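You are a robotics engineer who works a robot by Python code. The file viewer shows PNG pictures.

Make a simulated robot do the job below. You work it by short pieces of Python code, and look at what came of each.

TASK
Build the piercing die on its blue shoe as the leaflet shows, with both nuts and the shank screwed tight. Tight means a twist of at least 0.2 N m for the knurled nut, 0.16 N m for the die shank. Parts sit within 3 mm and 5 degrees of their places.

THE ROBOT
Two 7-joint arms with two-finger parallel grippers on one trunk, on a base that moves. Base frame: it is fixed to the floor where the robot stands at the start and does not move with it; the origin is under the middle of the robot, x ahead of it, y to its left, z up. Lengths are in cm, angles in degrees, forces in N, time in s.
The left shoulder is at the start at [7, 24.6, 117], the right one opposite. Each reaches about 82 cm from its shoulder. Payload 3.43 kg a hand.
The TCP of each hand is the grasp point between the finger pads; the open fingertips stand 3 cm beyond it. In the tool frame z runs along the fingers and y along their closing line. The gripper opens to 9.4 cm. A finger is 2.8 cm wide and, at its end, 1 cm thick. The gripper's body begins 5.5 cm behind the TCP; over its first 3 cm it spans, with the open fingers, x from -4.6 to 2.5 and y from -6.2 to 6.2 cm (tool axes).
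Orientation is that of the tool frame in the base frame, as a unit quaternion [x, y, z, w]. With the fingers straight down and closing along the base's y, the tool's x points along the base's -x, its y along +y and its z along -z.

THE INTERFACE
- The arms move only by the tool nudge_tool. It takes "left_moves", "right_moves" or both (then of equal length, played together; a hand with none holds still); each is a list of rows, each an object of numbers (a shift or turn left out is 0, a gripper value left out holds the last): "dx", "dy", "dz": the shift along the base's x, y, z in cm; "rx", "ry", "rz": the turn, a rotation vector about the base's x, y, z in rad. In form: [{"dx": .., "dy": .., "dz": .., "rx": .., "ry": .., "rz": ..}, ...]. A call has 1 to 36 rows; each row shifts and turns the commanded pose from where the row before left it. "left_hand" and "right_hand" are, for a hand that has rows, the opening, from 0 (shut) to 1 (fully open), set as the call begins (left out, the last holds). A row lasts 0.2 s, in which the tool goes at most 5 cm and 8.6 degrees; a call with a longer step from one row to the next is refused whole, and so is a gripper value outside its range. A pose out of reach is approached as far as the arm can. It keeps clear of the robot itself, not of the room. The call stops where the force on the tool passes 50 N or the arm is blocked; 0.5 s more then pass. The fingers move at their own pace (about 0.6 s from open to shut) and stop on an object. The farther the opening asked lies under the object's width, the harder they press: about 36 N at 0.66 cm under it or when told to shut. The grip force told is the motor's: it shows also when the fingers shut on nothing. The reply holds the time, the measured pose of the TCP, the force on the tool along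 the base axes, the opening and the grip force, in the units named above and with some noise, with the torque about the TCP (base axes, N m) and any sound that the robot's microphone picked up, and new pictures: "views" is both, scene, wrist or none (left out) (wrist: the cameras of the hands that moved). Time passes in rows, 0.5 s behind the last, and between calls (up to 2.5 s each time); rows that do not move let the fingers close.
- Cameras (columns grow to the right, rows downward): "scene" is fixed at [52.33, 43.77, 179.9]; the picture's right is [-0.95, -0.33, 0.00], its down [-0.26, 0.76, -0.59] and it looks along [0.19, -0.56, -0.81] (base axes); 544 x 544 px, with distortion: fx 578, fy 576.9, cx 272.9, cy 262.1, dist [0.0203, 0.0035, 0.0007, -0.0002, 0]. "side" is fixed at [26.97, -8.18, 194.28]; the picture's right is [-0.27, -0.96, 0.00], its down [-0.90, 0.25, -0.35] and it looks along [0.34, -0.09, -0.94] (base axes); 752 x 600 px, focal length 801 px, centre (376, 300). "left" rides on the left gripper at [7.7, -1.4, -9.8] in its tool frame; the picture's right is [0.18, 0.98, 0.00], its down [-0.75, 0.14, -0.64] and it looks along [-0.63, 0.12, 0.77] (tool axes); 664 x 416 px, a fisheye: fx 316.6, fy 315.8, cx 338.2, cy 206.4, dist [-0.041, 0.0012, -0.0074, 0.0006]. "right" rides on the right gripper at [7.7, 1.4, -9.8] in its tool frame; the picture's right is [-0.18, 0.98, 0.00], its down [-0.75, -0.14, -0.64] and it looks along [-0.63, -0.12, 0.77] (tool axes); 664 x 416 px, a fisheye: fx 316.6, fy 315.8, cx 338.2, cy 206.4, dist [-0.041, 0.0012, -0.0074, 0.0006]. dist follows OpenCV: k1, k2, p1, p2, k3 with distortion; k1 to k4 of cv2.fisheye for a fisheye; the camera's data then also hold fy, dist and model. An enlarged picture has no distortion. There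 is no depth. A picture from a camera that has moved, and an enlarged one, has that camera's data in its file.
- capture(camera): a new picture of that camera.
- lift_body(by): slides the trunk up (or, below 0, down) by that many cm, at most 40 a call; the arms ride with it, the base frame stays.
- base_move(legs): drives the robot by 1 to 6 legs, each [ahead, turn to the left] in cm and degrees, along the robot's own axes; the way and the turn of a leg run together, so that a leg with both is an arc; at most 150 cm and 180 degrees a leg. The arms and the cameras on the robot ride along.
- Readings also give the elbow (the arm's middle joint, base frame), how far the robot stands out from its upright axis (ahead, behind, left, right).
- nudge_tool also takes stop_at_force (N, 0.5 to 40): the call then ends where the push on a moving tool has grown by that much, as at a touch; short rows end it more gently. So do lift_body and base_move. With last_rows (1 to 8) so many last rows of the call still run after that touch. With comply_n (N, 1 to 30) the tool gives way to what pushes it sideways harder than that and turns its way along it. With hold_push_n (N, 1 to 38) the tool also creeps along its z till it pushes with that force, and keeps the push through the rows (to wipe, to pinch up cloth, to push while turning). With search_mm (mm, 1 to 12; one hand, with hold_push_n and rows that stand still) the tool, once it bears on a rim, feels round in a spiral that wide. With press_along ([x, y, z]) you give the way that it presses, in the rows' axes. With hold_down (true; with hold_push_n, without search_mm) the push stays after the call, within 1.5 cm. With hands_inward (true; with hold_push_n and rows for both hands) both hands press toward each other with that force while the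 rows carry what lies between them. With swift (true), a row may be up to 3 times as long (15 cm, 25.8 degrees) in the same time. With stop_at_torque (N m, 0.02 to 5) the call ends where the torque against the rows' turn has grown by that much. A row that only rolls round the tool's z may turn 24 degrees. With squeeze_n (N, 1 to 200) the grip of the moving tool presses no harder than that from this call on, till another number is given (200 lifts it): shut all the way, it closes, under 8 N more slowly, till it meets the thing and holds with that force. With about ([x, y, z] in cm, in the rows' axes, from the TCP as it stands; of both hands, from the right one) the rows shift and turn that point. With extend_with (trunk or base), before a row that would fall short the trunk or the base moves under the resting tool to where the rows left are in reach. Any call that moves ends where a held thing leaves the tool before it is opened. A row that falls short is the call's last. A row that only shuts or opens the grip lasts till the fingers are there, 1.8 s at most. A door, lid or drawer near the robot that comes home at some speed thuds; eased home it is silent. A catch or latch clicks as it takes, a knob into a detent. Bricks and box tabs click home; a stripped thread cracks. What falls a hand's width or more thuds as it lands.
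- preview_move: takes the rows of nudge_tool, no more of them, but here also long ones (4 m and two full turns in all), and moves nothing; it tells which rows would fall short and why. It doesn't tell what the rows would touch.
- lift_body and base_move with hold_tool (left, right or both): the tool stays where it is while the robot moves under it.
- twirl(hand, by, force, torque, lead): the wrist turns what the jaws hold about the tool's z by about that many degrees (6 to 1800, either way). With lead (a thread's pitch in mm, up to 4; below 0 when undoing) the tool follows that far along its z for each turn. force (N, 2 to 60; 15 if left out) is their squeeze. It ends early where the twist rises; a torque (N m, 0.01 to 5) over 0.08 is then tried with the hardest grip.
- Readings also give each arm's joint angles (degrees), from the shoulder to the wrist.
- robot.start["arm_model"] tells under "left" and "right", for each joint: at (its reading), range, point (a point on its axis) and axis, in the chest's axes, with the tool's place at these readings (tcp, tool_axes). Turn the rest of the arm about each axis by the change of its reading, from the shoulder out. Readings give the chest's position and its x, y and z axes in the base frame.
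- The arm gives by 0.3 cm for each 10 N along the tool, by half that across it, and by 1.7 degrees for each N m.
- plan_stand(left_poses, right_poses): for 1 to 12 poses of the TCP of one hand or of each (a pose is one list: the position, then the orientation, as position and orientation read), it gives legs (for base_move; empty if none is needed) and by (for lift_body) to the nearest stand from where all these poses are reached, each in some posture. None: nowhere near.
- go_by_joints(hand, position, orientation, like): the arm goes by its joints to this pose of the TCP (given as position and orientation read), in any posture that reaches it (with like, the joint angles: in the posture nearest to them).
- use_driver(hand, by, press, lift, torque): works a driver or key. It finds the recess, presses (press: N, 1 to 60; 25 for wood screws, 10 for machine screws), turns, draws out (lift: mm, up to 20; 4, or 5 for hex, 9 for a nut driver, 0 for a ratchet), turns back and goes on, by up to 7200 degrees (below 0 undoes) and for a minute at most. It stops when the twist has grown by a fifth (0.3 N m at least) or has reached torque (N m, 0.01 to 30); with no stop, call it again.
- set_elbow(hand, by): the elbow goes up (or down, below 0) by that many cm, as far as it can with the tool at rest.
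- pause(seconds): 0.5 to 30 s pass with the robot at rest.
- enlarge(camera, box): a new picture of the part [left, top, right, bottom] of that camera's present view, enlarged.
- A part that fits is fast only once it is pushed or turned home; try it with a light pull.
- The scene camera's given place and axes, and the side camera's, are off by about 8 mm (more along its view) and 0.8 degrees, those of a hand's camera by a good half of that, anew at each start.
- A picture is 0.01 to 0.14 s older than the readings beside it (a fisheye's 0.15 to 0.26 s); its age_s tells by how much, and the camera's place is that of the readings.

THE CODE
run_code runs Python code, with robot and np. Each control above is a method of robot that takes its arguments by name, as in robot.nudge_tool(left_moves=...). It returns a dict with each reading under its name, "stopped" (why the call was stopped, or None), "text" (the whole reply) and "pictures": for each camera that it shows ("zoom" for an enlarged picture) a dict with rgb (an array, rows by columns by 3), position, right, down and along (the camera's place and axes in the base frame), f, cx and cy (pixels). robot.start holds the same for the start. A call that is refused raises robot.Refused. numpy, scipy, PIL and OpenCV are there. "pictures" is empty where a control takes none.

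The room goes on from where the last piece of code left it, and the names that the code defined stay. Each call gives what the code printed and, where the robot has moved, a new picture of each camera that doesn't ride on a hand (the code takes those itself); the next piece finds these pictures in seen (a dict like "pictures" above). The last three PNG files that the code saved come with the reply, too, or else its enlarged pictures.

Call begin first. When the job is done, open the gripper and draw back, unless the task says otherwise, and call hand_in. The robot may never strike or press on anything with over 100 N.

Request:
begin()

```text
The code runs in /workdir/runs/start0.
time: 0.0
left_position: [42.11, -5.4, 118.8]
left_orientation: [-0.001, 1.0, 0.0, 0.0]
left_contact_force: [1.0, -0.1, -0.7]
left_wrist_torque: [0.01, 0.01, 0.02]
left_width: 9.41
left_finger_force: 0.1
left_joint angles: [133.4, 7.3, 75.5, 83.6, 99.0, 107.8, -144.3]
left_elbow: [28.76, 25.6, 136.13]
right_position: [32.6, -48.88, 113.13]
right_orientation: [-0.001, 1.0, 0.0, 0.001]
right_contact_force: [0.1, -0.4, 0.4]
right_wrist_torque: [0.02, -0.04, 0.02]
right_width: 9.38
right_finger_force: 0.1
right_joint angles: [166.9, -8.0, -51.4, 116.0, 37.8, -74.2, -37.5]
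right_elbow: [15.76, -23.12, 144.69]
trunk travel left (down, up): [-75.0, 9.0]
robot x, y, heading: [0.12, -0.11, 0.0]
stands out: [47.9, 27.2, 32.1, 55.1]
chest position: [0.13, 0.09, 117.02]
chest axes: [[1.0, 0.0, -0.0001], [0.0, 1.0, 0.0001], [0.0001, -0.0001, 1.0]]
at 0 s; pictures: scene, side
```

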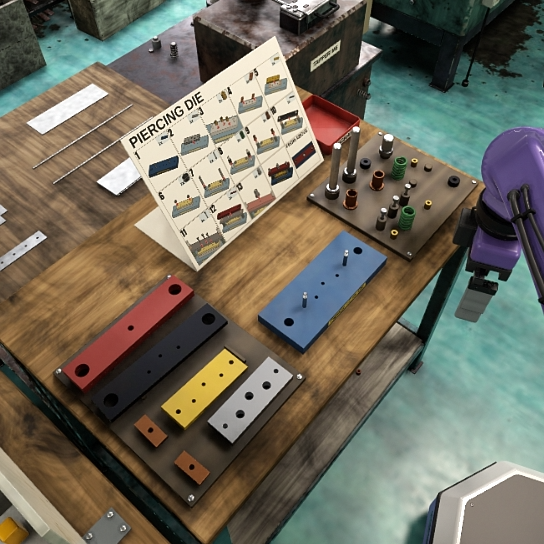

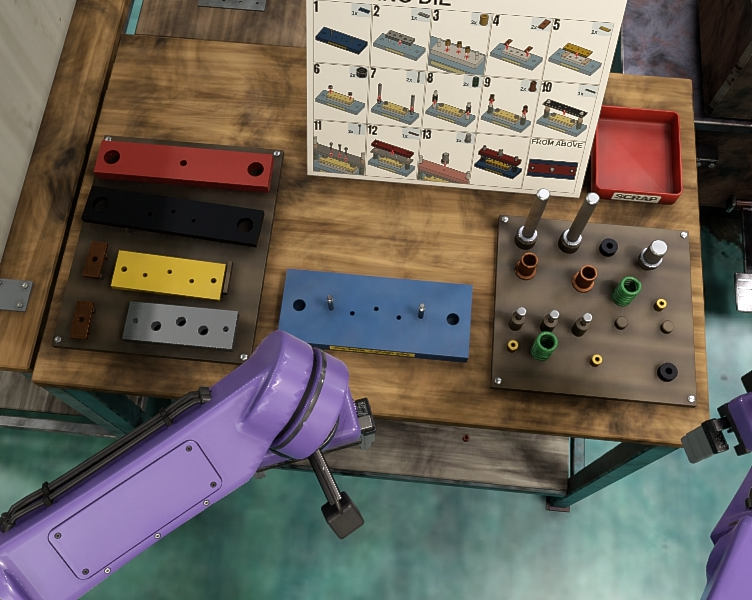

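```python
from PIL import Image
import cv2, json
print(robot.start.keys())
print(robot.start['arm_model'])
for k,v in robot.start['pictures'].items():
    print(k,{a:b for a,b in v.items() if a!='rgb'})
def save(p,name):
    Image.fromarray(p['rgb']).save(name)
def zoom(cam,box,name=None):
    r=robot.enlarge(camera=cam,box=box)
    p=r['pictures']['zoom']
    if name: save(p,name)
    return p
p=zoom('side',[300,0,470,100],'a.png'); print(p['rgb'].shape,{a:b for a,b in p.items() if a!='rgb'})
p=zoom('side',[450,0,620,100],'b.png')
p=zoom('side',[300,90,470,200],'c.png')
```

```text
dict_keys(['stopped', 'text', 'time', 'left_position', 'left_orientation', 'left_contact_force', 'left_wrist_torque', 'left_width', 'left_finger_force', 'left_joint angles', 'left_elbow', 'right_position', 'right_orientation', 'right_contact_force', 'right_wrist_torque', 'right_width', 'right_finger_force', 'right_joint angles', 'right_elbow', 'trunk travel left (down, up)', 'robot x, y, heading', 'stands out', 'chest position', 'chest axes', 'pictures', 'arm_model'])
{'left': {'at': [133.39, 7.3, 75.54, 83.56, 99.0, 107.8, -144.25], 'range': [[-66.0, 170.0], [-23.0, 147.0], [-147.0, 147.0], [2.0, 144.0], [-164.0, 164.0], [-164.0, 164.0], [-172.0, 172.0]], 'point': [[6.99, 17.72, 0.01], [6.99, 24.64, 0.0], [13.25, 25.75, 5.92], [28.63, 25.47, 19.45], [34.31, 16.11, 21.28], [42.04, -5.28, 20.83], [42.05, -5.28, 15.33]], 'axis': [[0.0, -1.0, 0.0001], [-0.6871, 0.0001, 0.7266], [-0.7207, -0.1271, -0.6815], [0.6423, 0.2475, -0.7254], [-0.3401, 0.9402, 0.0197], [0.5044, 0.704, 0.5], [-0.001, 0.001, 1.0]], 'slides': [False, False, False, False, False, False, False], 'tcp': [42.06, -5.3, 1.83], 'tool_axes': [[-1.0, -0.0015, -0.001], [-0.0015, 1.0, -0.001], [0.001, -0.001, -1.0]]}, 'right': {'at': [166.89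, -7.99, -51.43, 115.99, 37.78, -74.17, -37.48], 'range': [[-66.0, 170.0], [-23.0, 147.0], [-147.0, 147.0], [2.0, 144.0], [-164.0, 164.0], [-164.0, 164.0], [-172.0, 172.0]], 'point': [[6.99, -17.69, 0.01], [6.99, -24.61, 0.01], [8.94, -23.4, 8.39], [15.36, -22.88, 27.83], [21.81, -31.62, 25.49], [32.49, -48.83, 15.16], [32.49, -48.84, 9.66]], 'axis': [[0.0, -1.0, 0.0001], [0.974, 0.0, -0.2266], [0.2245, 0.1391, 0.9645], [0.7419, 0.6174, -0.2616], [0.4696, -0.7569, -0.4545], [-0.5268, -0.6874, -0.5], [0.0, -0.0003, -1.0]], 'slides': [False, False, False, False, False, False, False], 'tcp': [32.49, -48.84, -3.84], 'tool_axes': [[-1.0, -0.0001, 0.0], [-0.0001, 1.0, -0.0003], [0.0, -0.0003, -1.0]]}}
scene {'position': array([ 52.33,  43.77, 179.9 ]), 'right': array([-0.9453, -0.3261,  0.    ]), 'down': array([-0.2634,  0.7634, -0.5898]), 'along': array([ 0.1923, -0.5575, -0.8076]), 'f': 578.0, 'cx': 272.9, 'cy': 262.1, 'fy': 576.9, 'dist': array([ 0.0203,  0.0035,  0.0007, -0.0002,  0.    ]), 'model': 'radial', 'age_s': 0.126}
right {'position': array([ 24.87, -47.59, 122.97]), 'right': array([1.837e-01, 9.829e-01, 7.000e-04]), 'down': array([ 0.7537, -0.1413,  0.6418]), 'along': array([ 0.6309, -0.1174, -0.7669]), 'f': 316.6, 'cx': 338.2, 'cy': 206.4, 'fy': 315.8, 'dist': array([-0.041 ,  0.0012, -0.0074,  0.0006]), 'model': 'fisheye', 'age_s': 0.183}
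left {'position': array([ 34.45,  -6.78, 128.65]), 'right': array([-0.1847,  0.9827, -0.    ]), 'down': array([0.7529, 0.1416, 0.6428]), 'along': array([ 0.6316,  0.1187, -0.7661]), 'f': 316.6, 'cx': 338.2, 'cy': 206.4, 'fy': 315.8, 'dist': array([-0.041 ,  0.0012, -0.0074,  0.0006]), 'model': 'fisheye', 'age_s': 0.178}
side {'position': array([ 26.97,  -8.18, 194.28]), 'right': array([-0.269 , -0.9631,  0.    ]), 'down': array([-0.9014,  0.2518, -0.3523]), 'along': array([ 0.3393, -0.0948, -0.9359]), 'f': 800.6, 'cx': 376.0, 'cy': 300.0, 'age_s': 0.133}
(600, 752, 3) {'position': array([ 26.97,  -8.18, 194.28]), 'right': array([-0.269 , -0.9631,  0.    ]), 'down': array([-0.9014,  0.2518, -0.3523]), 'along': array([ 0.3393, -0.0948, -0.9359]), 'f': 3541.5, 'cx': 336.2, 'cy': 1327.1, 'age_s': 0.133}
at 0 s; pictures: a.png, b.png, c.png
```

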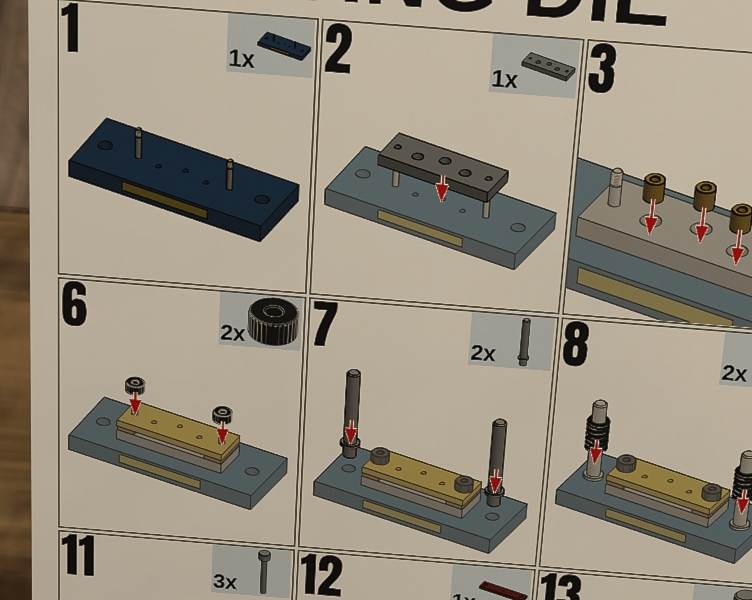

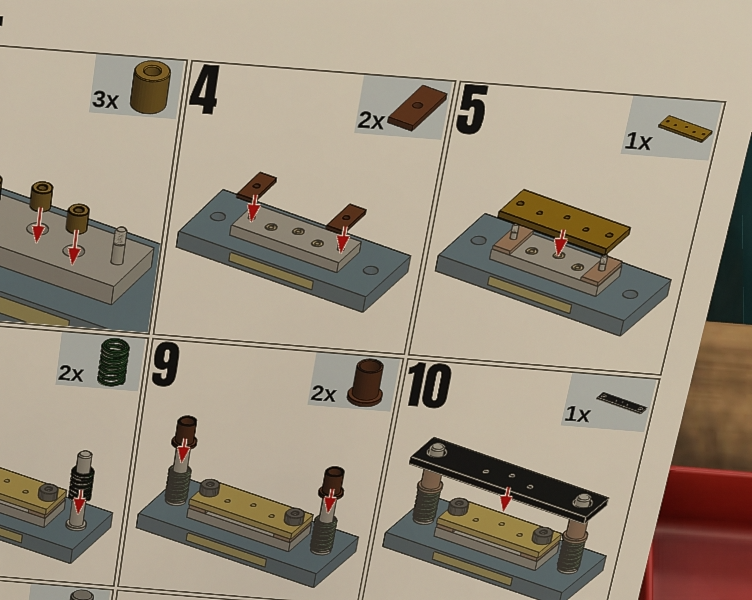

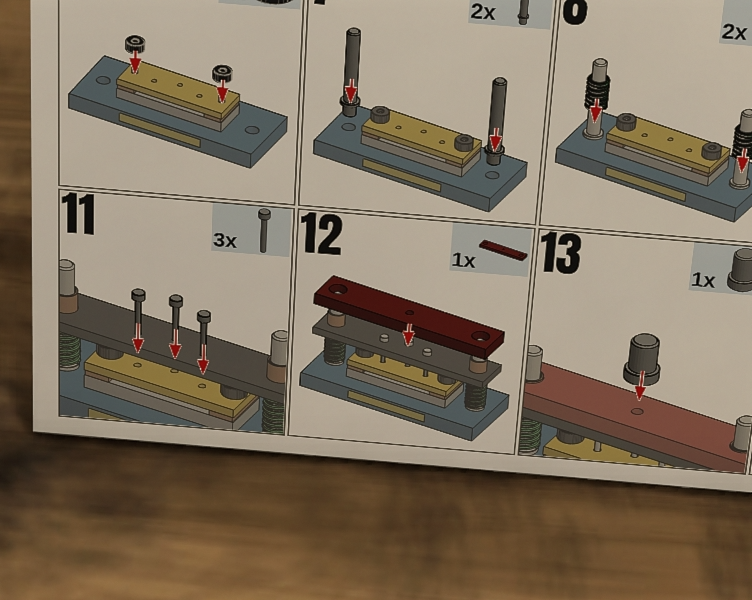

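```python
p=zoom('side',[465,120,595,200],'a.png')
p=zoom('side',[480,175,710,415],'b.png')
p=zoom('side',[40,125,300,375],'c.png')
```

```text
at 0 s; pictures: a.png, b.png, c.png
```

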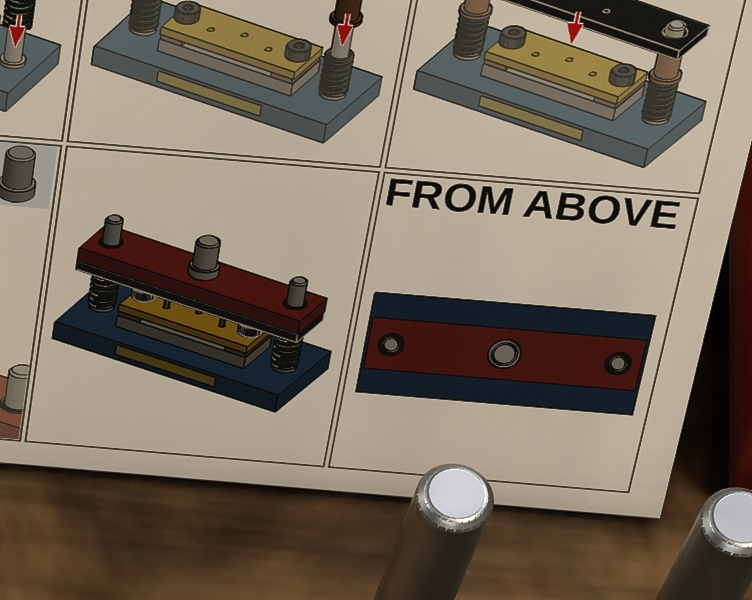

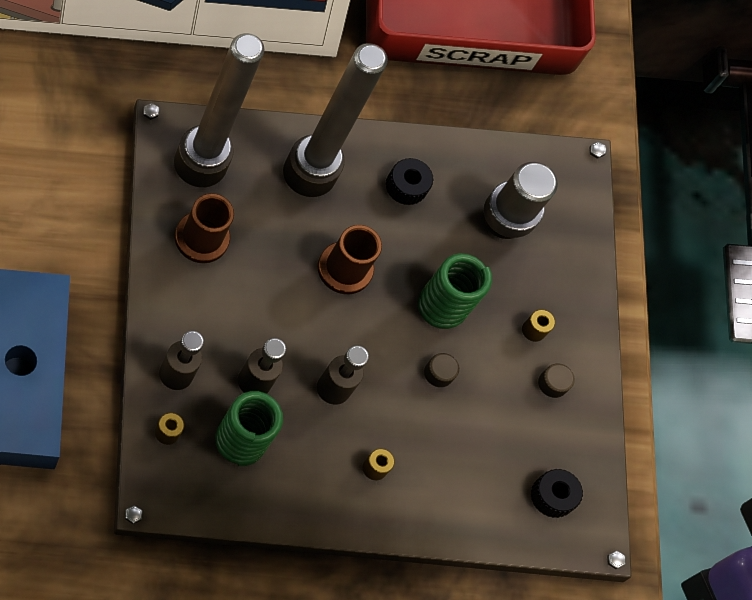

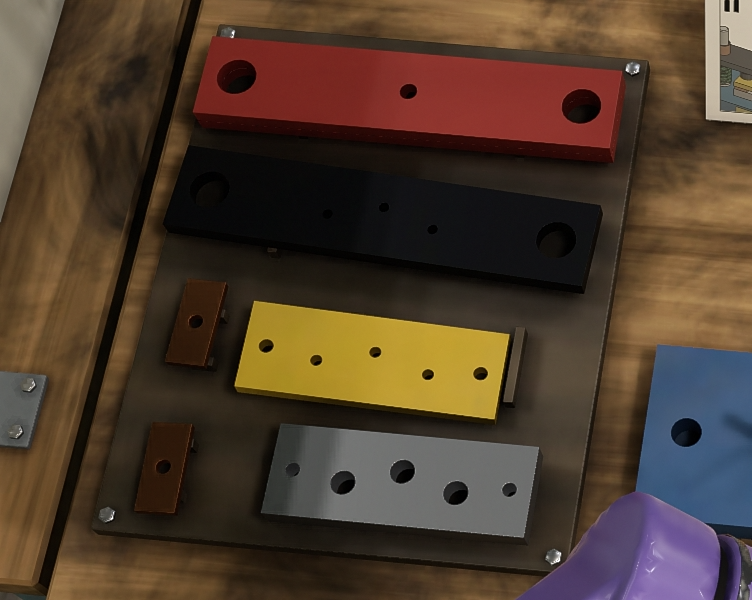

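```python
p=zoom('side',[270,240,480,380],'a.png')
p=zoom('scene',[300,115,490,265],'b.png')
p=zoom('scene',[45,265,315,515],'c.png')
```

```text
at 0 s; pictures: a.png, b.png, c.png
```

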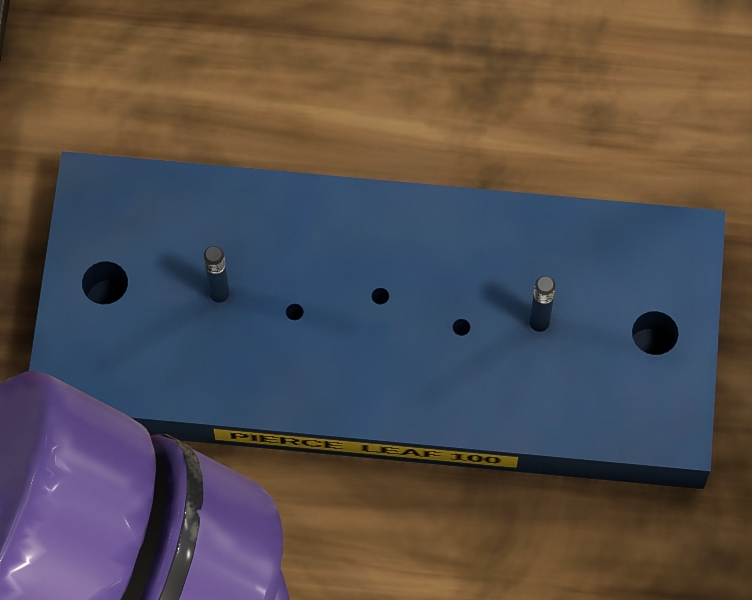

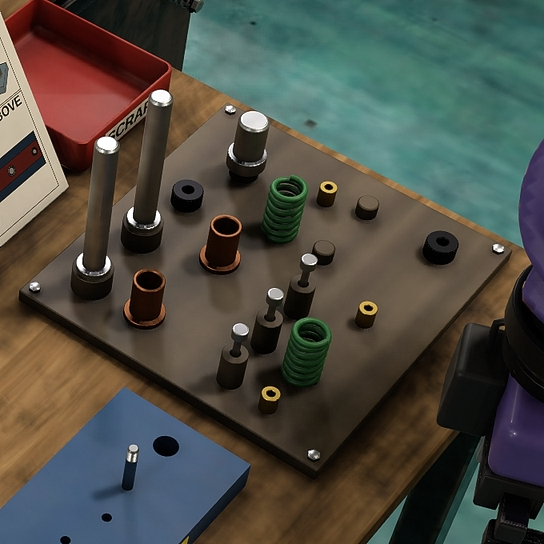

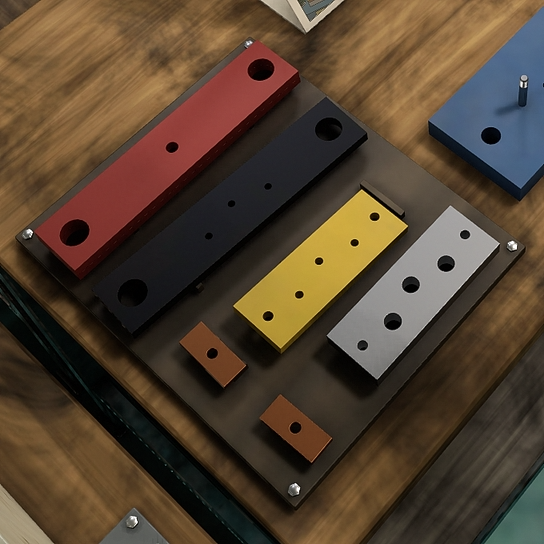

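```python
from scipy.spatial.transform import Rotation as Rot
from scipy.optimize import least_squares
def axes(p): return np.array([p['right'],p['down'],p['along']],float)
def ray(p,u,v):
    fy=p.get('fy',p['f']); m=p.get('model')
    K=np.array([[p['f'],0,p['cx']],[0,fy,p['cy']],[0,0,1.]])
    pt=np.array([[[u,v]]],float)
    if m=='fisheye': x,y=cv2.fisheye.undistortPoints(pt,K,np.array(p['dist'],float))[0,0]
    elif m=='radial': x,y=cv2.undistortPoints(pt,K,np.array(p['dist'],float))[0,0]
    else: x,y=(u-p['cx'])/p['f'],(v-p['cy'])/fy
    d=axes(p).T@np.array([x,y,1.]); return np.array(p['position'],float),d/np.linalg.norm(d)
def proj(p,P):
    P=np.atleast_2d(np.array(P,float)); c=(P-p['position'])@axes(p).T
    fy=p.get('fy',p['f']); m=p.get('model')
    K=np.array([[p['f'],0,p['cx']],[0,fy,p['cy']],[0,0,1.]])
    if m=='fisheye': o=cv2.fisheye.distortPoints((c[:,:2]/c[:,2:])[None].copy(),K,np.array(p['dist'],float))[0]
    elif m=='radial': o=cv2.projectPoints(c,np.zeros(3),np.zeros(3),K,np.array(p['dist'],float))[0][:,0]
    else: o=np.stack([p['f']*c[:,0]/c[:,2]+p['cx'],fy*c[:,1]/c[:,2]+p['cy']],1)
    return o if len(o)>1 else o[0]
def tri(*obs):
    A=np.zeros((3,3));b=np.zeros(3);R=[]
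    for p,u,v in obs:
        o,d=ray(p,u,v);M=np.eye(3)-np.outer(d,d);A+=M;b+=M@o;R.append((o,M))
    X=np.linalg.solve(A,b); return X,[round(float(np.linalg.norm(M@(X-o))),3) for o,M in R]
def onz(p,u,v,z):
    o,d=ray(p,u,v); return o+d*(z-o[2])/d[2]
np.set_printoptions(precision=3,suppress=True,linewidth=160)
sS=zoom('side',[270,240,480,380]); sR=zoom('side',[480,175,710,415]); sL=zoom('side',[40,125,300,375])
cR=zoom('scene',[300,115,490,265]); cL=zoom('scene',[45,265,315,515])
pairs={
'shoeHoleR':((sS,655,332),(cR,166,445)),
'studRtop':((sS,545,285),(cR,133,449)),
'shoeHoleL':((sS,104,283),(cL,491,135)),
'studLtop':((sS,214,255),(cL,523,78)),
'pillar1top':((sR,246,47),(cR,107,144)),
'pillar2top':((sR,370,58),(cR,161,97)),
'shanktop':((sR,535,181),(cR,254,121)),
'nut1':((sR,412,177),(cR,187,189)),
'nut2':((sR,560,490),(cR,442,241)),
'bush1':((sR,213,212),(cR,148,279)),
'bush2':((sR,360,243),(cR,226,224)),
'spr1':((sR,467,274),(cR,289,187)),
'spr2':((sR,257,413),(cR,312,329)),
'btn1':((sR,171,425),(cR,271,393)),
'btn2':((sR,381,461),(cR,368,307)),
'btn3':((sR,542,321),(cR,328,187)),
'pun1':((sR,192,341),(cR,240,330)),
'pun2':((sR,274,349),(cR,275,294)),
'pun3':((sR,357,356),(cR,309,259)),
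'boltR1':((sR,134,514),(cR,313,454)),
'boltR2':((sR,617,559),(cR,498,248)),
'redL':((sL,236,76),(cL,74,232)),
'redM':((sL,408,91),(cL,172,147)),
'redR':((sL,581,106),(cL,260,69)),
'blkL':((sL,209,188),(cL,132,292)),
'blkR':((sL,556,239),(cL,329,129)),
'yelL':((sL,266,345),(cL,268,316)),
'yelR':((sL,480,373),(cL,374,216)),
'gryL':((sL,293,469),(cL,362,345)),
'gryR':((sL,509,489),(cL,465,234)),
'sp1':((sL,195,321),(cL,212,353)),
'sp2':((sL,163,467),(cL,295,427)),
'boltL1':((sL,107,514),(cL,294,489)),
'boltL2':((sL,553,556),(cL,512,245)),
}
T0={}
for k,v in pairs.items():
    X,e=tri(*v);T0[k]=X;print(k,X,e)
```

```text
shoeHoleR [ 59.529 -28.474  87.705] [0.425, 0.425]
studRtop [ 61.213 -24.239  91.782] [0.41, 0.41]
shoeHoleL [67.402 -8.125 87.785] [0.344, 0.344]
studLtop [ 65.871 -12.446  91.752] [0.334, 0.334]
pillar1top [ 68.867 -42.591 100.736] [0.454, 0.454]
pillar2top [ 66.541 -48.655 100.645] [0.463, 0.463]
shanktop [ 60.555 -58.582  91.811] [0.5, 0.5]
nut1 [ 64.181 -53.881  87.616] [0.436, 0.436]
nut2 [ 44.303 -54.783  87.561] [0.47, 0.47]
bush1 [ 64.35  -41.2    90.025] [0.415, 0.415]
bush2 [ 60.211 -48.428  90.239] [0.464, 0.464]
spr1 [ 56.555 -53.144  90.986] [0.539, 0.539]
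spr2 [ 52.046 -39.094  91.34 ] [0.469, 0.469]
btn1 [ 53.567 -35.316  87.893] [0.426, 0.426]
btn2 [ 48.476 -45.797  87.882] [0.435, 0.435]
btn3 [ 53.731 -57.596  87.764] [0.482, 0.482]
pun1 [ 56.804 -36.997  91.702] [0.442, 0.442]
pun2 [ 55.169 -41.124  91.749] [0.429, 0.429]
pun3 [ 53.553 -45.295  91.79 ] [0.446, 0.446]
boltR1 [ 49.612 -32.026  86.467] [0.411, 0.411]
boltR2 [ 39.99  -56.79   86.313] [0.506, 0.506]
redL [97.503 13.277 89.36 ] [0.283, 0.283]
redM [93.539  3.144 89.312] [0.326, 0.326]
redR [89.656 -7.006 89.245] [0.312, 0.312]
blkL [90.55  16.255 88.715] [0.284, 0.284]
blkR [81.349 -3.494 88.635] [0.39, 0.39]
yelL [79.047 14.548 88.99 ] [0.326, 0.326]
yelR [74.508  2.814 87.59 ] [0.316, 0.316]
gryL [70.915 14.312 88.991] [0.306, 0.306]
gryR [66.274  2.512 89.093] [0.344, 0.344]
sp1 [82.229 18.584 88.108] [0.287, 0.287]
sp2 [73.524 21.791 88.077] [0.25, 0.25]
boltL1 [72.044 25.759 86.767] [0.28, 0.28]
boltL2 [62.441  1.124 86.774] [0.333, 0.333]
at 0 s; pictures: 013_zoom.png, 014_zoom.png, 015_zoom.png
```

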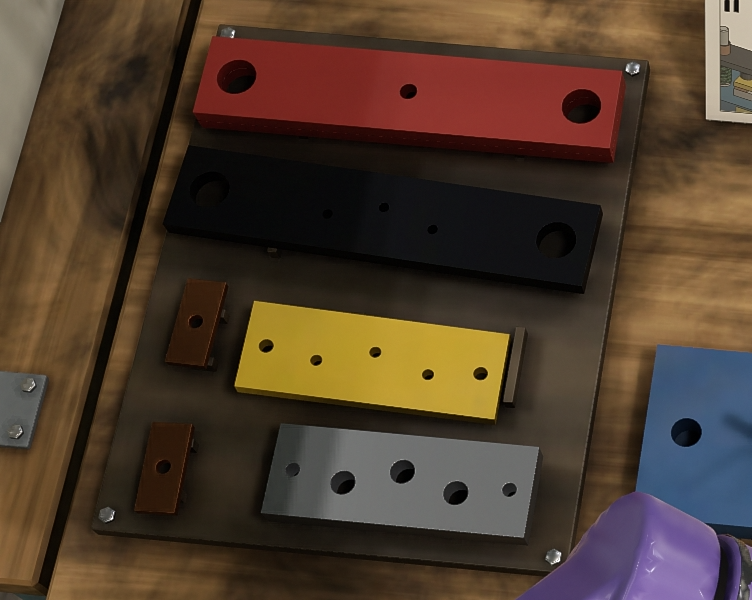

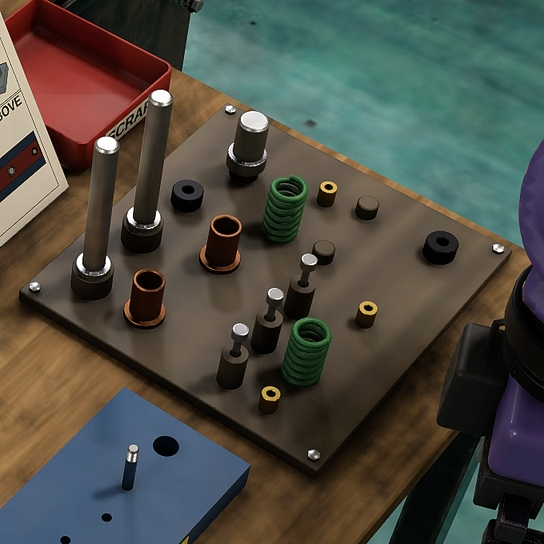

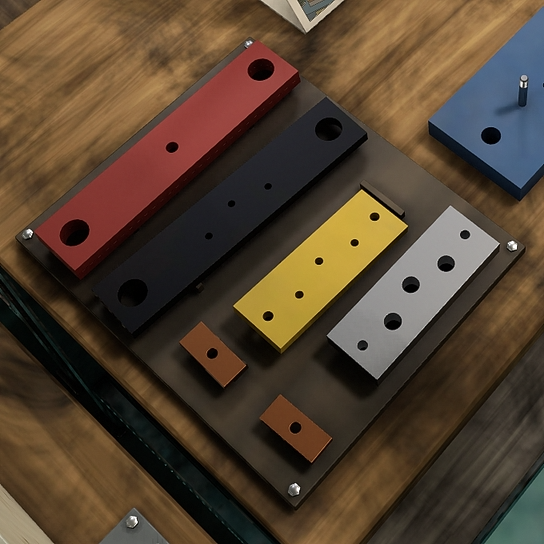

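```python
S=robot.start['pictures']['side']; C=robot.start['pictures']['scene']
d=T0['shoeHoleL']-T0['shoeHoleR']; print(np.degrees(np.arctan2(d[1],d[0]))-90, np.linalg.norm(d))
d=T0['boltL2']-T0['boltL1']; print(np.degrees(np.arctan2(d[1],d[0]))+90)
d=T0['boltR2']-T0['boltR1']; print(np.degrees(np.arctan2(d[1],d[0]))+90)
th=np.radians(-21.2); U=np.array([np.cos(th),np.sin(th),0]); V=np.array([-np.sin(th),np.cos(th),0]); Z=np.array([0,0,1.])
def uv(P): P=np.array(P,float); return np.array([P@U,P@V,P[2]])
def xy(q): return q[0]*U+q[1]*V+q[2]*Z
for k in T0: print(k,uv(T0[k]))
for px in [(34,381),(707,443),(692,80),(307,174),(578,198)]: print(px,uv(onz(S,*px,85.2)))
print('leg foot',uv(onz(S,558,510,0)))
for z in (15,25,35):
  print('base',[onz(C,*px,z) for px in [(441,493),(497,462),(425,540)]])
print('leaflet top', uv(tri((C,277,37),(S,628,0))[0]))
r=robot.capture(camera='left'); save(r['pictures']['left'],'a.png')
r=robot.capture(camera='right'); save(r['pictures']['right'],'b.png')
print(r['text'])
```

```text
-21.152298398657763 21.819619469486444
-21.295830474287115
-21.233196419981965
shoeHoleR [65.797 -5.02  87.705]
studRtop [65.836 -0.462 91.782]
shoeHoleL [65.779 16.799 87.785]
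studLtop [65.913 12.217 91.752]
pillar1top [ 79.608 -14.804 100.736]
pillar2top [ 79.632 -21.299 100.645]
shanktop [ 77.642 -32.719  91.811]
nut1 [ 79.322 -27.025  87.616]
nut2 [ 61.116 -35.054  87.561]
bush1 [ 74.894 -15.141  90.025]
bush2 [ 73.649 -23.377  90.239]
spr1 [ 71.945 -29.096  90.986]
spr2 [ 62.661 -17.627  91.34 ]
btn1 [ 62.713 -13.555  87.893]
btn2 [ 61.757 -25.167  87.882]
btn3 [ 70.923 -34.268  87.764]
pun1 [ 66.339 -13.951  91.702]
pun2 [ 66.306 -18.39   91.749]
pun3 [ 66.308 -22.864  91.79 ]
boltR1 [ 57.836 -11.918  86.467]
boltR2 [ 57.82  -38.486  86.313]
redL [86.103 47.638 89.36 ]
redM [86.071 36.757 89.312]
redR [86.122 25.89  89.245]
blkL [78.544 47.9   88.715]
blkR [77.107 26.16  88.635]
yelL [68.437 42.148 88.99 ]
yelR [68.448 29.567 87.59 ]
gryL [60.941 38.988 88.991]
gryR [60.881 26.308 89.093]
sp1 [69.944 47.062 88.108]
sp2 [60.668 46.905 88.077]
boltL1 [57.853 50.069 86.767]
boltL2 [57.809 23.628 86.774]
(34, 381) [52.212 52.674 85.2  ]
(707, 443) [ 52.626 -40.839  85.2  ]
(692, 80) [111.959 -41.219  85.2  ]
(307, 174) [88.662 18.783 85.2  ]
(578, 198) [ 88.566 -22.99   85.2  ]
leg foot [ 52.373 -38.654   0.   ]
base [array([ 22.911, -11.305,  15.   ]), array([  9.459, -24.823,  15.   ]), array([24.974,  1.747, 15.   ])]
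base [array([24.695, -7.965, 25.   ]), array([ 12.059, -20.663,  25.   ]), array([26.633,  4.296, 25.   ])]
base [array([26.479, -4.625, 35.   ]), array([ 14.658, -16.504,  35.   ]), array([28.292,  6.844, 35.   ])]
leaflet top [102.402 -22.998 111.483]
taken
at 0 s; pictures: a.png, b.png
```

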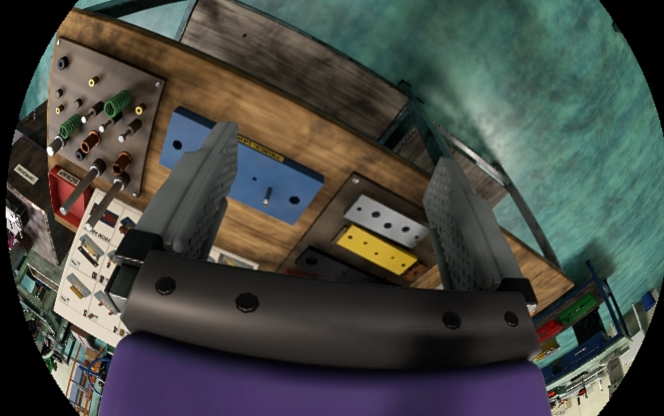

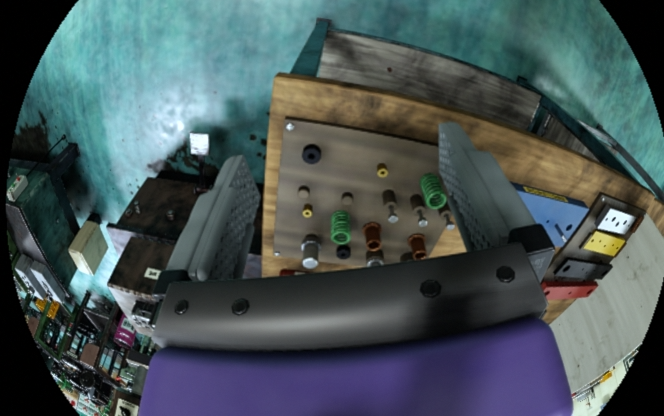

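```python
r=robot.base_move(legs=[[0,9.8],[11.7,0],[0,-31.0]])
print(r['text'])
```

```text
time: 3.8
left_position: [48.74, -18.63, 118.72]
left_orientation: [0.187, 0.982, 0.0, 0.0]
left_contact_force: [-0.4, 0.0, 0.0]
left_wrist_torque: [0.06, -0.03, 0.02]
left_width: 9.41
left_finger_force: 0.1
left_joint angles: [133.3, 7.3, 75.6, 83.6, 99.0, 107.8, -144.2]
left_elbow: [47.76, 15.07, 136.29]
right_position: [23.73, -55.52, 113.05]
right_orientation: [0.187, 0.982, 0.0, 0.0]
right_contact_force: [-0.2, -0.2, -0.2]
right_wrist_torque: [-0.04, -0.02, 0.01]
right_width: 9.38
right_finger_force: 0.0
right_joint angles: [166.9, -7.9, -51.4, 116.0, 37.7, -74.1, -37.4]
right_elbow: [17.66, -25.19, 144.58]
trunk travel left (down, up): [-75.0, 9.0]
robot x, y, heading: [11.29, 2.12, -21.7]
stands out: [47.9, 27.2, 32.1, 55.1]
chest position: [11.53, 1.92, 117.04]
chest axes: [[0.9297, -0.3682, 0.0001], [0.3682, 0.9297, 0.0005], [-0.0003, -0.0004, 1.0]]
at 4 s; pictures: scene, side
```

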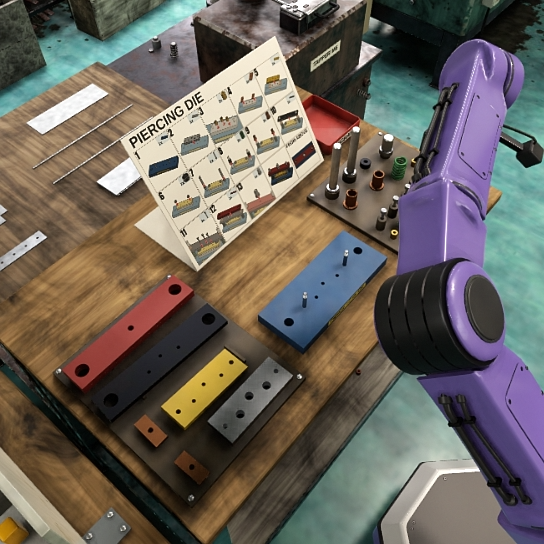

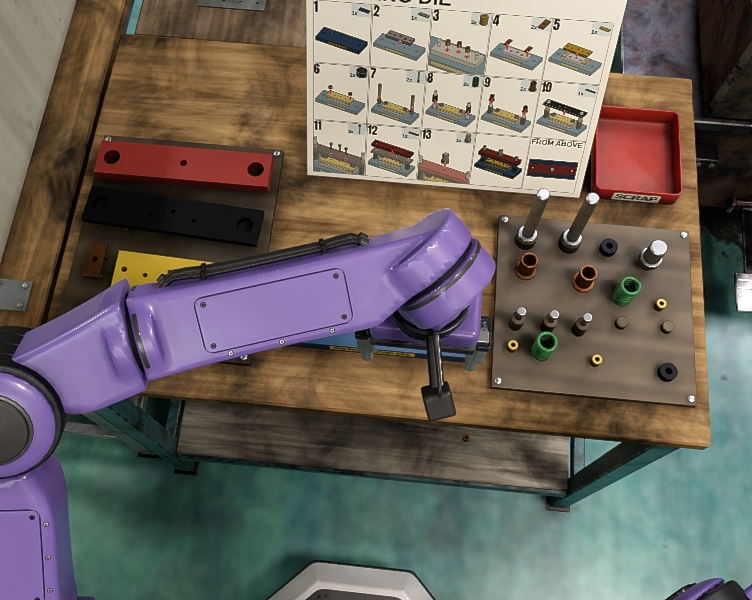

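```python
S=seen['side'];C=seen['scene']
print(uv([11.29,2.12,0]))
print(uv(tri((S,314,562),(C,380,510))[0]),tri((S,314,562),(C,380,510))[1])
print(uv(tri((S,410,570),(C,424,459))[0]),tri((S,410,570),(C,424,459))[1])
for z in (0,15,25,35): print(z,uv(onz(S,360,566,z)))
for px in [(0,210),(65,0)]: print(uv(onz(S,*px,85.2)))
for px in [(0,460),(60,544)]: print(uv(onz(C,*px,85.2)),uv(onz(C,*px,110)))
p=zoom('scene',[0,400,150,544],'a.png')
```

```text
[9.759 6.059 0.   ]
[34.855 15.19  25.445] [0.61, 0.61]
[34.22  -4.127 22.628] [0.497, 0.497]
0 [35.335  6.536  0.   ]
15 [34.776  6.196 15.   ]
25 [34.404  5.969 25.   ]
35 [34.032  5.742 35.   ]
[77.945 64.433 85.2  ]
[117.901  63.878  85.2  ]
[85.658 65.554 85.2  ] [ 71.858  64.029 110.   ]
[68.222 67.011 85.2  ] [ 58.987  65.105 110.   ]
at 4 s; pictures: a.png
```

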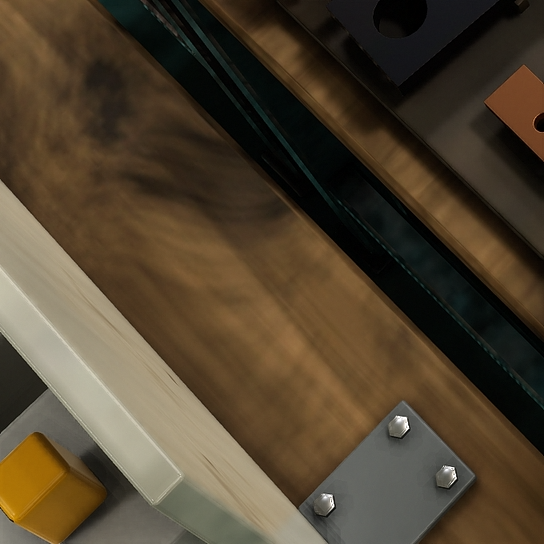

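```python
r=robot.base_move(legs=[[12,0]])
print(r['text'])
print(uv(r['chest position']))
```

```text
time: 5.2
left_position: [59.62, -22.83, 118.89]
left_orientation: [0.186, 0.982, 0.0, 0.001]
left_contact_force: [-0.7, -0.1, -1.1]
left_wrist_torque: [0.01, -0.03, -0.02]
left_width: 9.41
left_finger_force: 0.0
left_joint angles: [133.4, 7.3, 75.6, 83.6, 99.0, 107.8, -144.2]
left_elbow: [58.88, 10.53, 136.2]
right_position: [34.77, -59.8, 113.12]
right_orientation: [0.187, 0.982, 0.0, 0.001]
right_contact_force: [0.0, 0.0, -0.6]
right_wrist_torque: [-0.02, -0.02, 0.01]
right_width: 9.38
right_finger_force: 0.1
right_joint angles: [166.9, -7.9, -51.4, 116.0, 37.7, -74.1, -37.4]
right_elbow: [28.39, -29.21, 144.91]
trunk travel left (down, up): [-75.0, 9.0]
robot x, y, heading: [22.95, -2.37, -21.6]
stands out: [47.6, 27.2, 32.1, 55.1]
chest position: [22.58, -2.46, 116.99]
chest axes: [[0.9299, -0.3678, 0.0028], [0.3678, 0.9299, 0.0001], [-0.0026, 0.001, 1.0]]
[ 21.941   5.872 116.99 ]
at 5 s; pictures: scene, side
```

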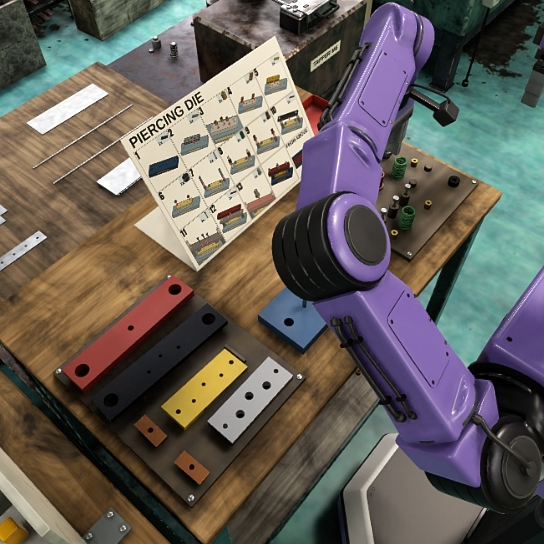

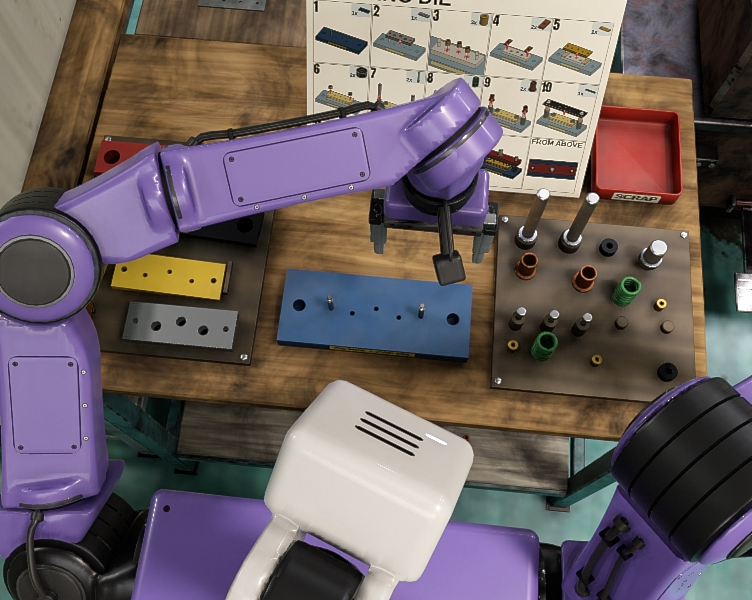

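```python
import time
R0=Rot.from_quat([0,1,0,0])
RB=Rot.from_euler('z',th)
def ori(yaw=0,tu=0,tv=0):
    # yaw about z (deg), then tilts about bench u and v axes (deg)
    return Rot.from_rotvec(np.radians(tu)*U+np.radians(tv)*V)*Rot.from_euler('z',th+np.radians(yaw))*R0
def unori(R):
    z=R.apply([0,0,1.]); ax=np.cross([0,0,-1.],z); s=np.linalg.norm(ax)
    rv=ax/s*np.arctan2(s,-z[2]) if s>1e-9 else np.zeros(3)
    Y=Rot.from_rotvec(-rv)*R*R0.inv()
    y=(np.degrees(Y.as_rotvec()[2]-th)+180)%360-180
    return np.array([y,np.degrees(rv@U),np.degrees(rv@V)])
last=r
def pose(h,r=None):
    r=r or last
    return np.array(r[h+'_position'],float),Rot.from_quat(r[h+'_orientation'])
def show(h,r=None):
    r=r or last; p,R=pose(h,r)
    print(h,'uvz',uv(p),'ypr',unori(R).round(2),'F',uv(r[h+'_contact_force']).round(1),'T',uv(r[h+'_wrist_torque']).round(2),'w',r[h+'_width'],'gf',r[h+'_finger_force'],'stop',r['stopped'])
L=[]
for i in range(6):
    r=robot.pause(seconds=0.5); last=r; show('left'); 
print(r['text'])
print(r['left_position'],r['left_orientation'])
for i in range(3):
    p=robot.capture(camera='left')['pictures']['left']; print(p['position'],p['along'],p['right'])
```

```text
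left uvz [ 64.191   0.368 118.81 ] ypr [-0.25  0.    0.  ] F [-0.3  0.3 -0.4] T [ 0.    0.   -0.02] w 9.41 gf 0.1 stop None
left uvz [ 64.344   0.223 118.77 ] ypr [-0.36  0.    0.  ] F [ 0.  -0.1 -0.8] T [-0.03  0.01  0.02] w 9.41 gf 0.1 stop None
left uvz [ 64.347   0.214 118.77 ] ypr [-0.36  0.    0.  ] F [ 0.1 -0.1  0.6] T [ 0.   -0.03  0.01] w 9.41 gf 0.0 stop None
left uvz [ 64.347   0.214 118.77 ] ypr [-0.36  0.    0.  ] F [-0.5 -0.1  0.4] T [-0.01 -0.04  0.  ] w 9.41 gf 0.1 stop None
left uvz [ 64.347   0.214 118.77 ] ypr [-0.36  0.    0.  ] F [-0.5  0.  -0.2] T [-0.01 -0.04 -0.01] w 9.41 gf 0.0 stop None
left uvz [ 64.347   0.214 118.77 ] ypr [-0.36  0.    0.  ] F [0.2 0.2 0.6] T [ 0.02  0.02 -0.01] w 9.41 gf 0.0 stop None
time: 8.3
left_position: [60.07, -23.07, 118.77]
left_orientation: [0.187, 0.982, 0.0, 0.0]
left_contact_force: [0.2, 0.1, 0.6]
left_mean force: [-0.08, 0.05, 0.37]
left_wrist_torque: [0.02, 0.01, -0.01]
left_width: 9.41
left_finger_force: 0.0
left_joint angles: [133.4, 7.3, 75.6, 83.6, 99.0, 107.8, -144.2]
left_elbow: [58.88, 10.73, 136.38]
right_position: [35.16, -59.8, 113.12]
right_orientation: [0.187, 0.982, 0.0, 0.0]
right_contact_force: [0.4, -0.1, -1.2]
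right_mean force: [0.39, -0.14, 0.08]
right_wrist_torque: [0.02, 0.03, 0.0]
right_width: 9.38
right_finger_force: 0.3
right_joint angles: [166.9, -7.9, -51.4, 116.0, 37.7, -74.1, -37.4]
right_elbow: [28.42, -29.37, 144.61]
trunk travel left (down, up): [-75.0, 9.0]
robot x, y, heading: [22.95, -2.37, -21.6]
stands out: [47.9, 27.2, 32.1, 55.1]
chest position: [22.77, -2.54, 117.02]
chest axes: [[0.93, -0.3676, -0.0001], [0.3676, 0.93, 0.0001], [0.0001, -0.0002, 1.0]]
[60.07, -23.07, 118.77] [0.187, 0.982, 0.0, 0.0]
[ 52.45 -21.46 128.57] [ 0.63  -0.124 -0.767] [ 0.19   0.982 -0.003]
[ 52.45 -21.46 128.57] [ 0.63  -0.124 -0.767] [ 0.19   0.982 -0.003]
[ 52.45 -21.46 128.57] [ 0.63  -0.124 -0.767] [ 0.19   0.982 -0.003]
at 8 s; pictures: scene, side
```

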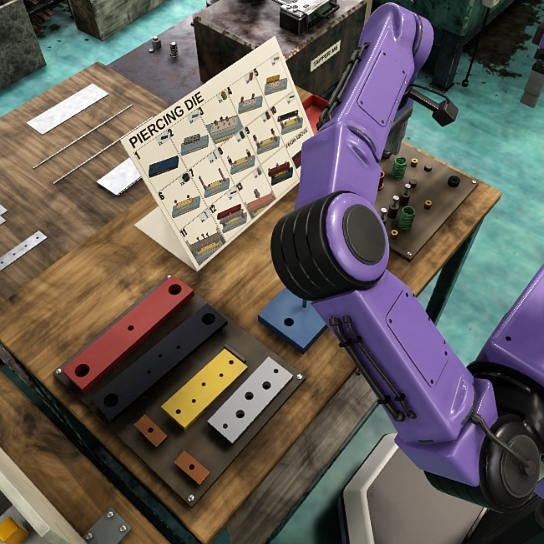

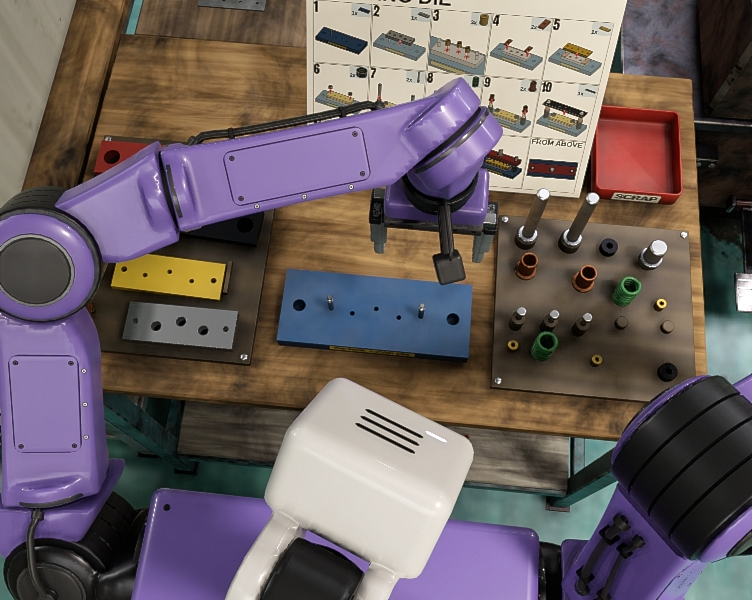

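```python
def mkrows(p0,Ra,p1,Rb,step=3.0,astep=7.0,nmin=1,rv=None):
    dp=np.array(p1)-p0
    if rv is None: rv=(Rb*Ra.inv()).as_rotvec()
    n=int(max(nmin,np.ceil(np.linalg.norm(dp)/step),np.ceil(np.degrees(np.linalg.norm(rv))/astep)))
    return [dict(dx=dp[0]/n,dy=dp[1]/n,dz=dp[2]/n,rx=rv[0]/n,ry=rv[1]/n,rz=rv[2]/n) for i in range(n)]
def prev(h,way):
    p,R=pose(h); rows=[]
    for q,Rb in way:
        rows+=mkrows(p,R,xy(q),Rb,step=400,astep=100); p,R=xy(q),Rb
    rr=robot.preview_move(**{h+'_moves':rows}); print(rr['text'])
for y in (90,-90):
    print(y)
    prev('left',[((62,32,105),ori(y)),((61,32.6,88.5),ori(y)),((66,6,95),ori(y)),((66,6,89),ori(y)),((70,30,105),ori(y)),((78,37,88),ori(y)),((86,36.7,88.5),ori(y)),((66,6,105),ori(y))])
prev('left',[((62,47,100),ori(0)),((60.6,47,88),ori(0)),((70,47,88),ori(0)),((66,12,95),ori(0)),((66,-0.5,90),ori(0))])
prev('right',[((62,-25,105),ori(0)),((61,-35,87),ori(0)),((79.6,-27,87),ori(0)),((79.6,-15,98),ori(0)),((66,17,105),ori(0)),((66,17,90),ori(0)),((66,-5,90),ori(0))])
```

```text
90
every row is in reach
-90
left hand would fall short: row 1, 2, 3, 4, 5, 6, 7, 8 (row 1: joint 7 at its end (1 is at the shoulder); short by 22.7 cm and 59.0 degrees; another posture of the arm reaches the last pose; with extend_with the robot looks for a place from which the rows are in reach)
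left hand would fall short: row 1, 2, 4 (row 1: joint 1, 7 at its end (1 is at the shoulder); short by 7.7 cm and 0.0 degrees; another posture of the arm reaches the last pose; with extend_with the robot looks for a place from which the rows are in reach)
right hand would fall short: row 5, 6, 7 (row 5: the arm would meet the other arm; short by 27.7 cm and 0.0 degrees; another posture of the arm reaches the last pose; with extend_with the robot looks for a place from which the rows are in reach)
at 8 s; pictures: scene, side
```

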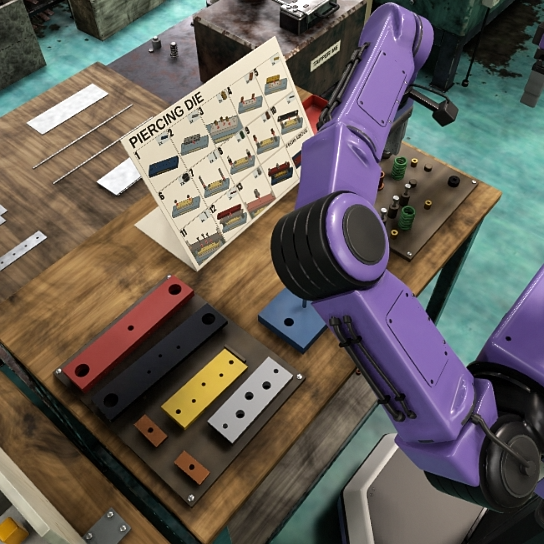

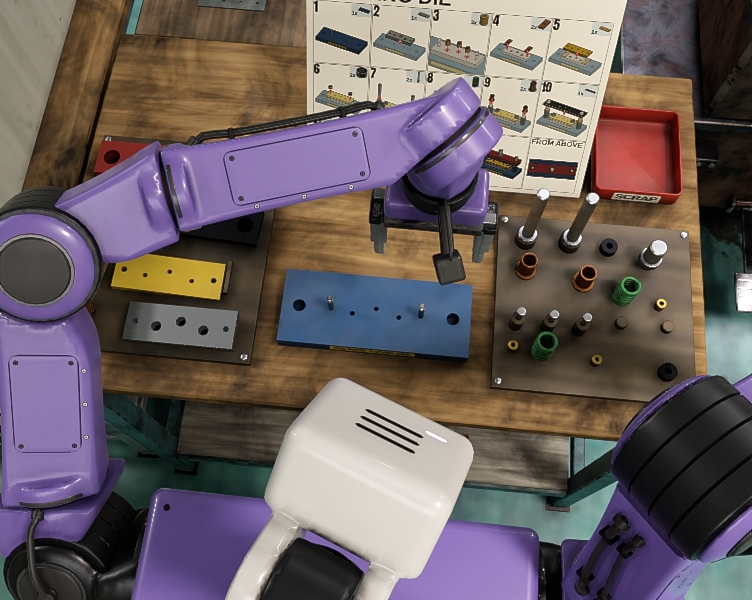

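```python
def nud(h,rows,hand=None,**kw):
    global last
    a={h+'_moves':rows}
    if hand is not None: a[h+'_hand']=hand
    last=robot.nudge_tool(**a,**kw)
    t=last['text']
    for ln in t.split('\n'):
        if any(w in ln.lower() for w in ('sound','short','stop','heard','click','thud','note')): print('  >>',ln)
    return last
def go(h,q,R=None,step=3.0,astep=7.0,hold=1,hand=None,quiet=False,nmin=1,**kw):
    p,Ra=pose(h)
    if R is None: R=Ra
    rows=mkrows(p,Ra,xy(q),R,step,astep,nmin)+[{}]*hold
    while rows:
        r=nud(h,rows[:36],hand,**kw); rows=rows[36:]
        if r['stopped']: break
    if not quiet: show(h)
    return r
def look(cam,q,half=50,name=None,base=None):
    b=base or robot.capture(camera=cam)['pictures'][cam]
    c=proj(b,xy(q)); H,W=b['rgb'].shape[:2]
    hx=half; hy=half*H/W
    x0=min(max(c[0]-hx,0),W-2*hx); y0=min(max(c[1]-hy,0),H-2*hy)
    return zoom(cam,[float(x0),float(y0),float(x0+2*hx),float(y0+2*hy)],name)
r=go('left',(68,6,104),ori(0),hold=2)
print(r['left_joint angles'],uv(r['left_elbow']))
b=robot.capture(camera='left')['pictures']['left']; save(b,'a.png')
p=look('left',(65.8,5.9,87.7),150,'b.png',b); print({a:v for a,v in p.items() if a!='rgb'},p['rgb'].shape); print({a:v for a,v in b.items() if a!='rgb'})
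p=look('left',(65.8,12.2,89),55,'c.png',b); print({a:v for a,v in p.items() if a!='rgb'})
```

```text
left uvz [ 67.865   6.105 103.95 ] ypr [ 0.33 -0.02  0.11] F [-0.2 -0.6 -0.3] T [-0.03 -0.01  0.  ] w 9.41 gf 0.1 stop None
[119.8, 16.8, 67.4, 96.7, 91.3, 89.7, -135.4] [ 54.667  36.038 130.04 ]
{'position': array([ 58.01, -17.49, 113.88]), 'right': array([0.181, 0.984, 0.002]), 'down': array([ 0.755, -0.14 ,  0.64 ]), 'along': array([ 0.63 , -0.114, -0.768]), 'f': 514.9, 'cx': 326.8, 'cy': 576.6, 'age_s': 0.178} (664, 664, 3)
{'position': array([ 58.01, -17.49, 113.88]), 'right': array([0.181, 0.984, 0.002]), 'down': array([ 0.755, -0.14 ,  0.64 ]), 'along': array([ 0.63 , -0.114, -0.768]), 'f': 316.6, 'cx': 338.2, 'cy': 206.4, 'fy': 315.8, 'dist': array([-0.041,  0.001, -0.007,  0.001]), 'model': 'fisheye', 'age_s': 0.178}
{'position': array([ 58.01, -17.49, 113.88]), 'right': array([0.181, 0.984, 0.002]), 'down': array([ 0.755, -0.14 ,  0.64 ]), 'along': array([ 0.63 , -0.114, -0.768]), 'f': 1521.2, 'cx': -114.3, 'cy': 1065.5, 'age_s': 0.178}
at 10 s; pictures: scene, side, a.png, b.png, c.png
```

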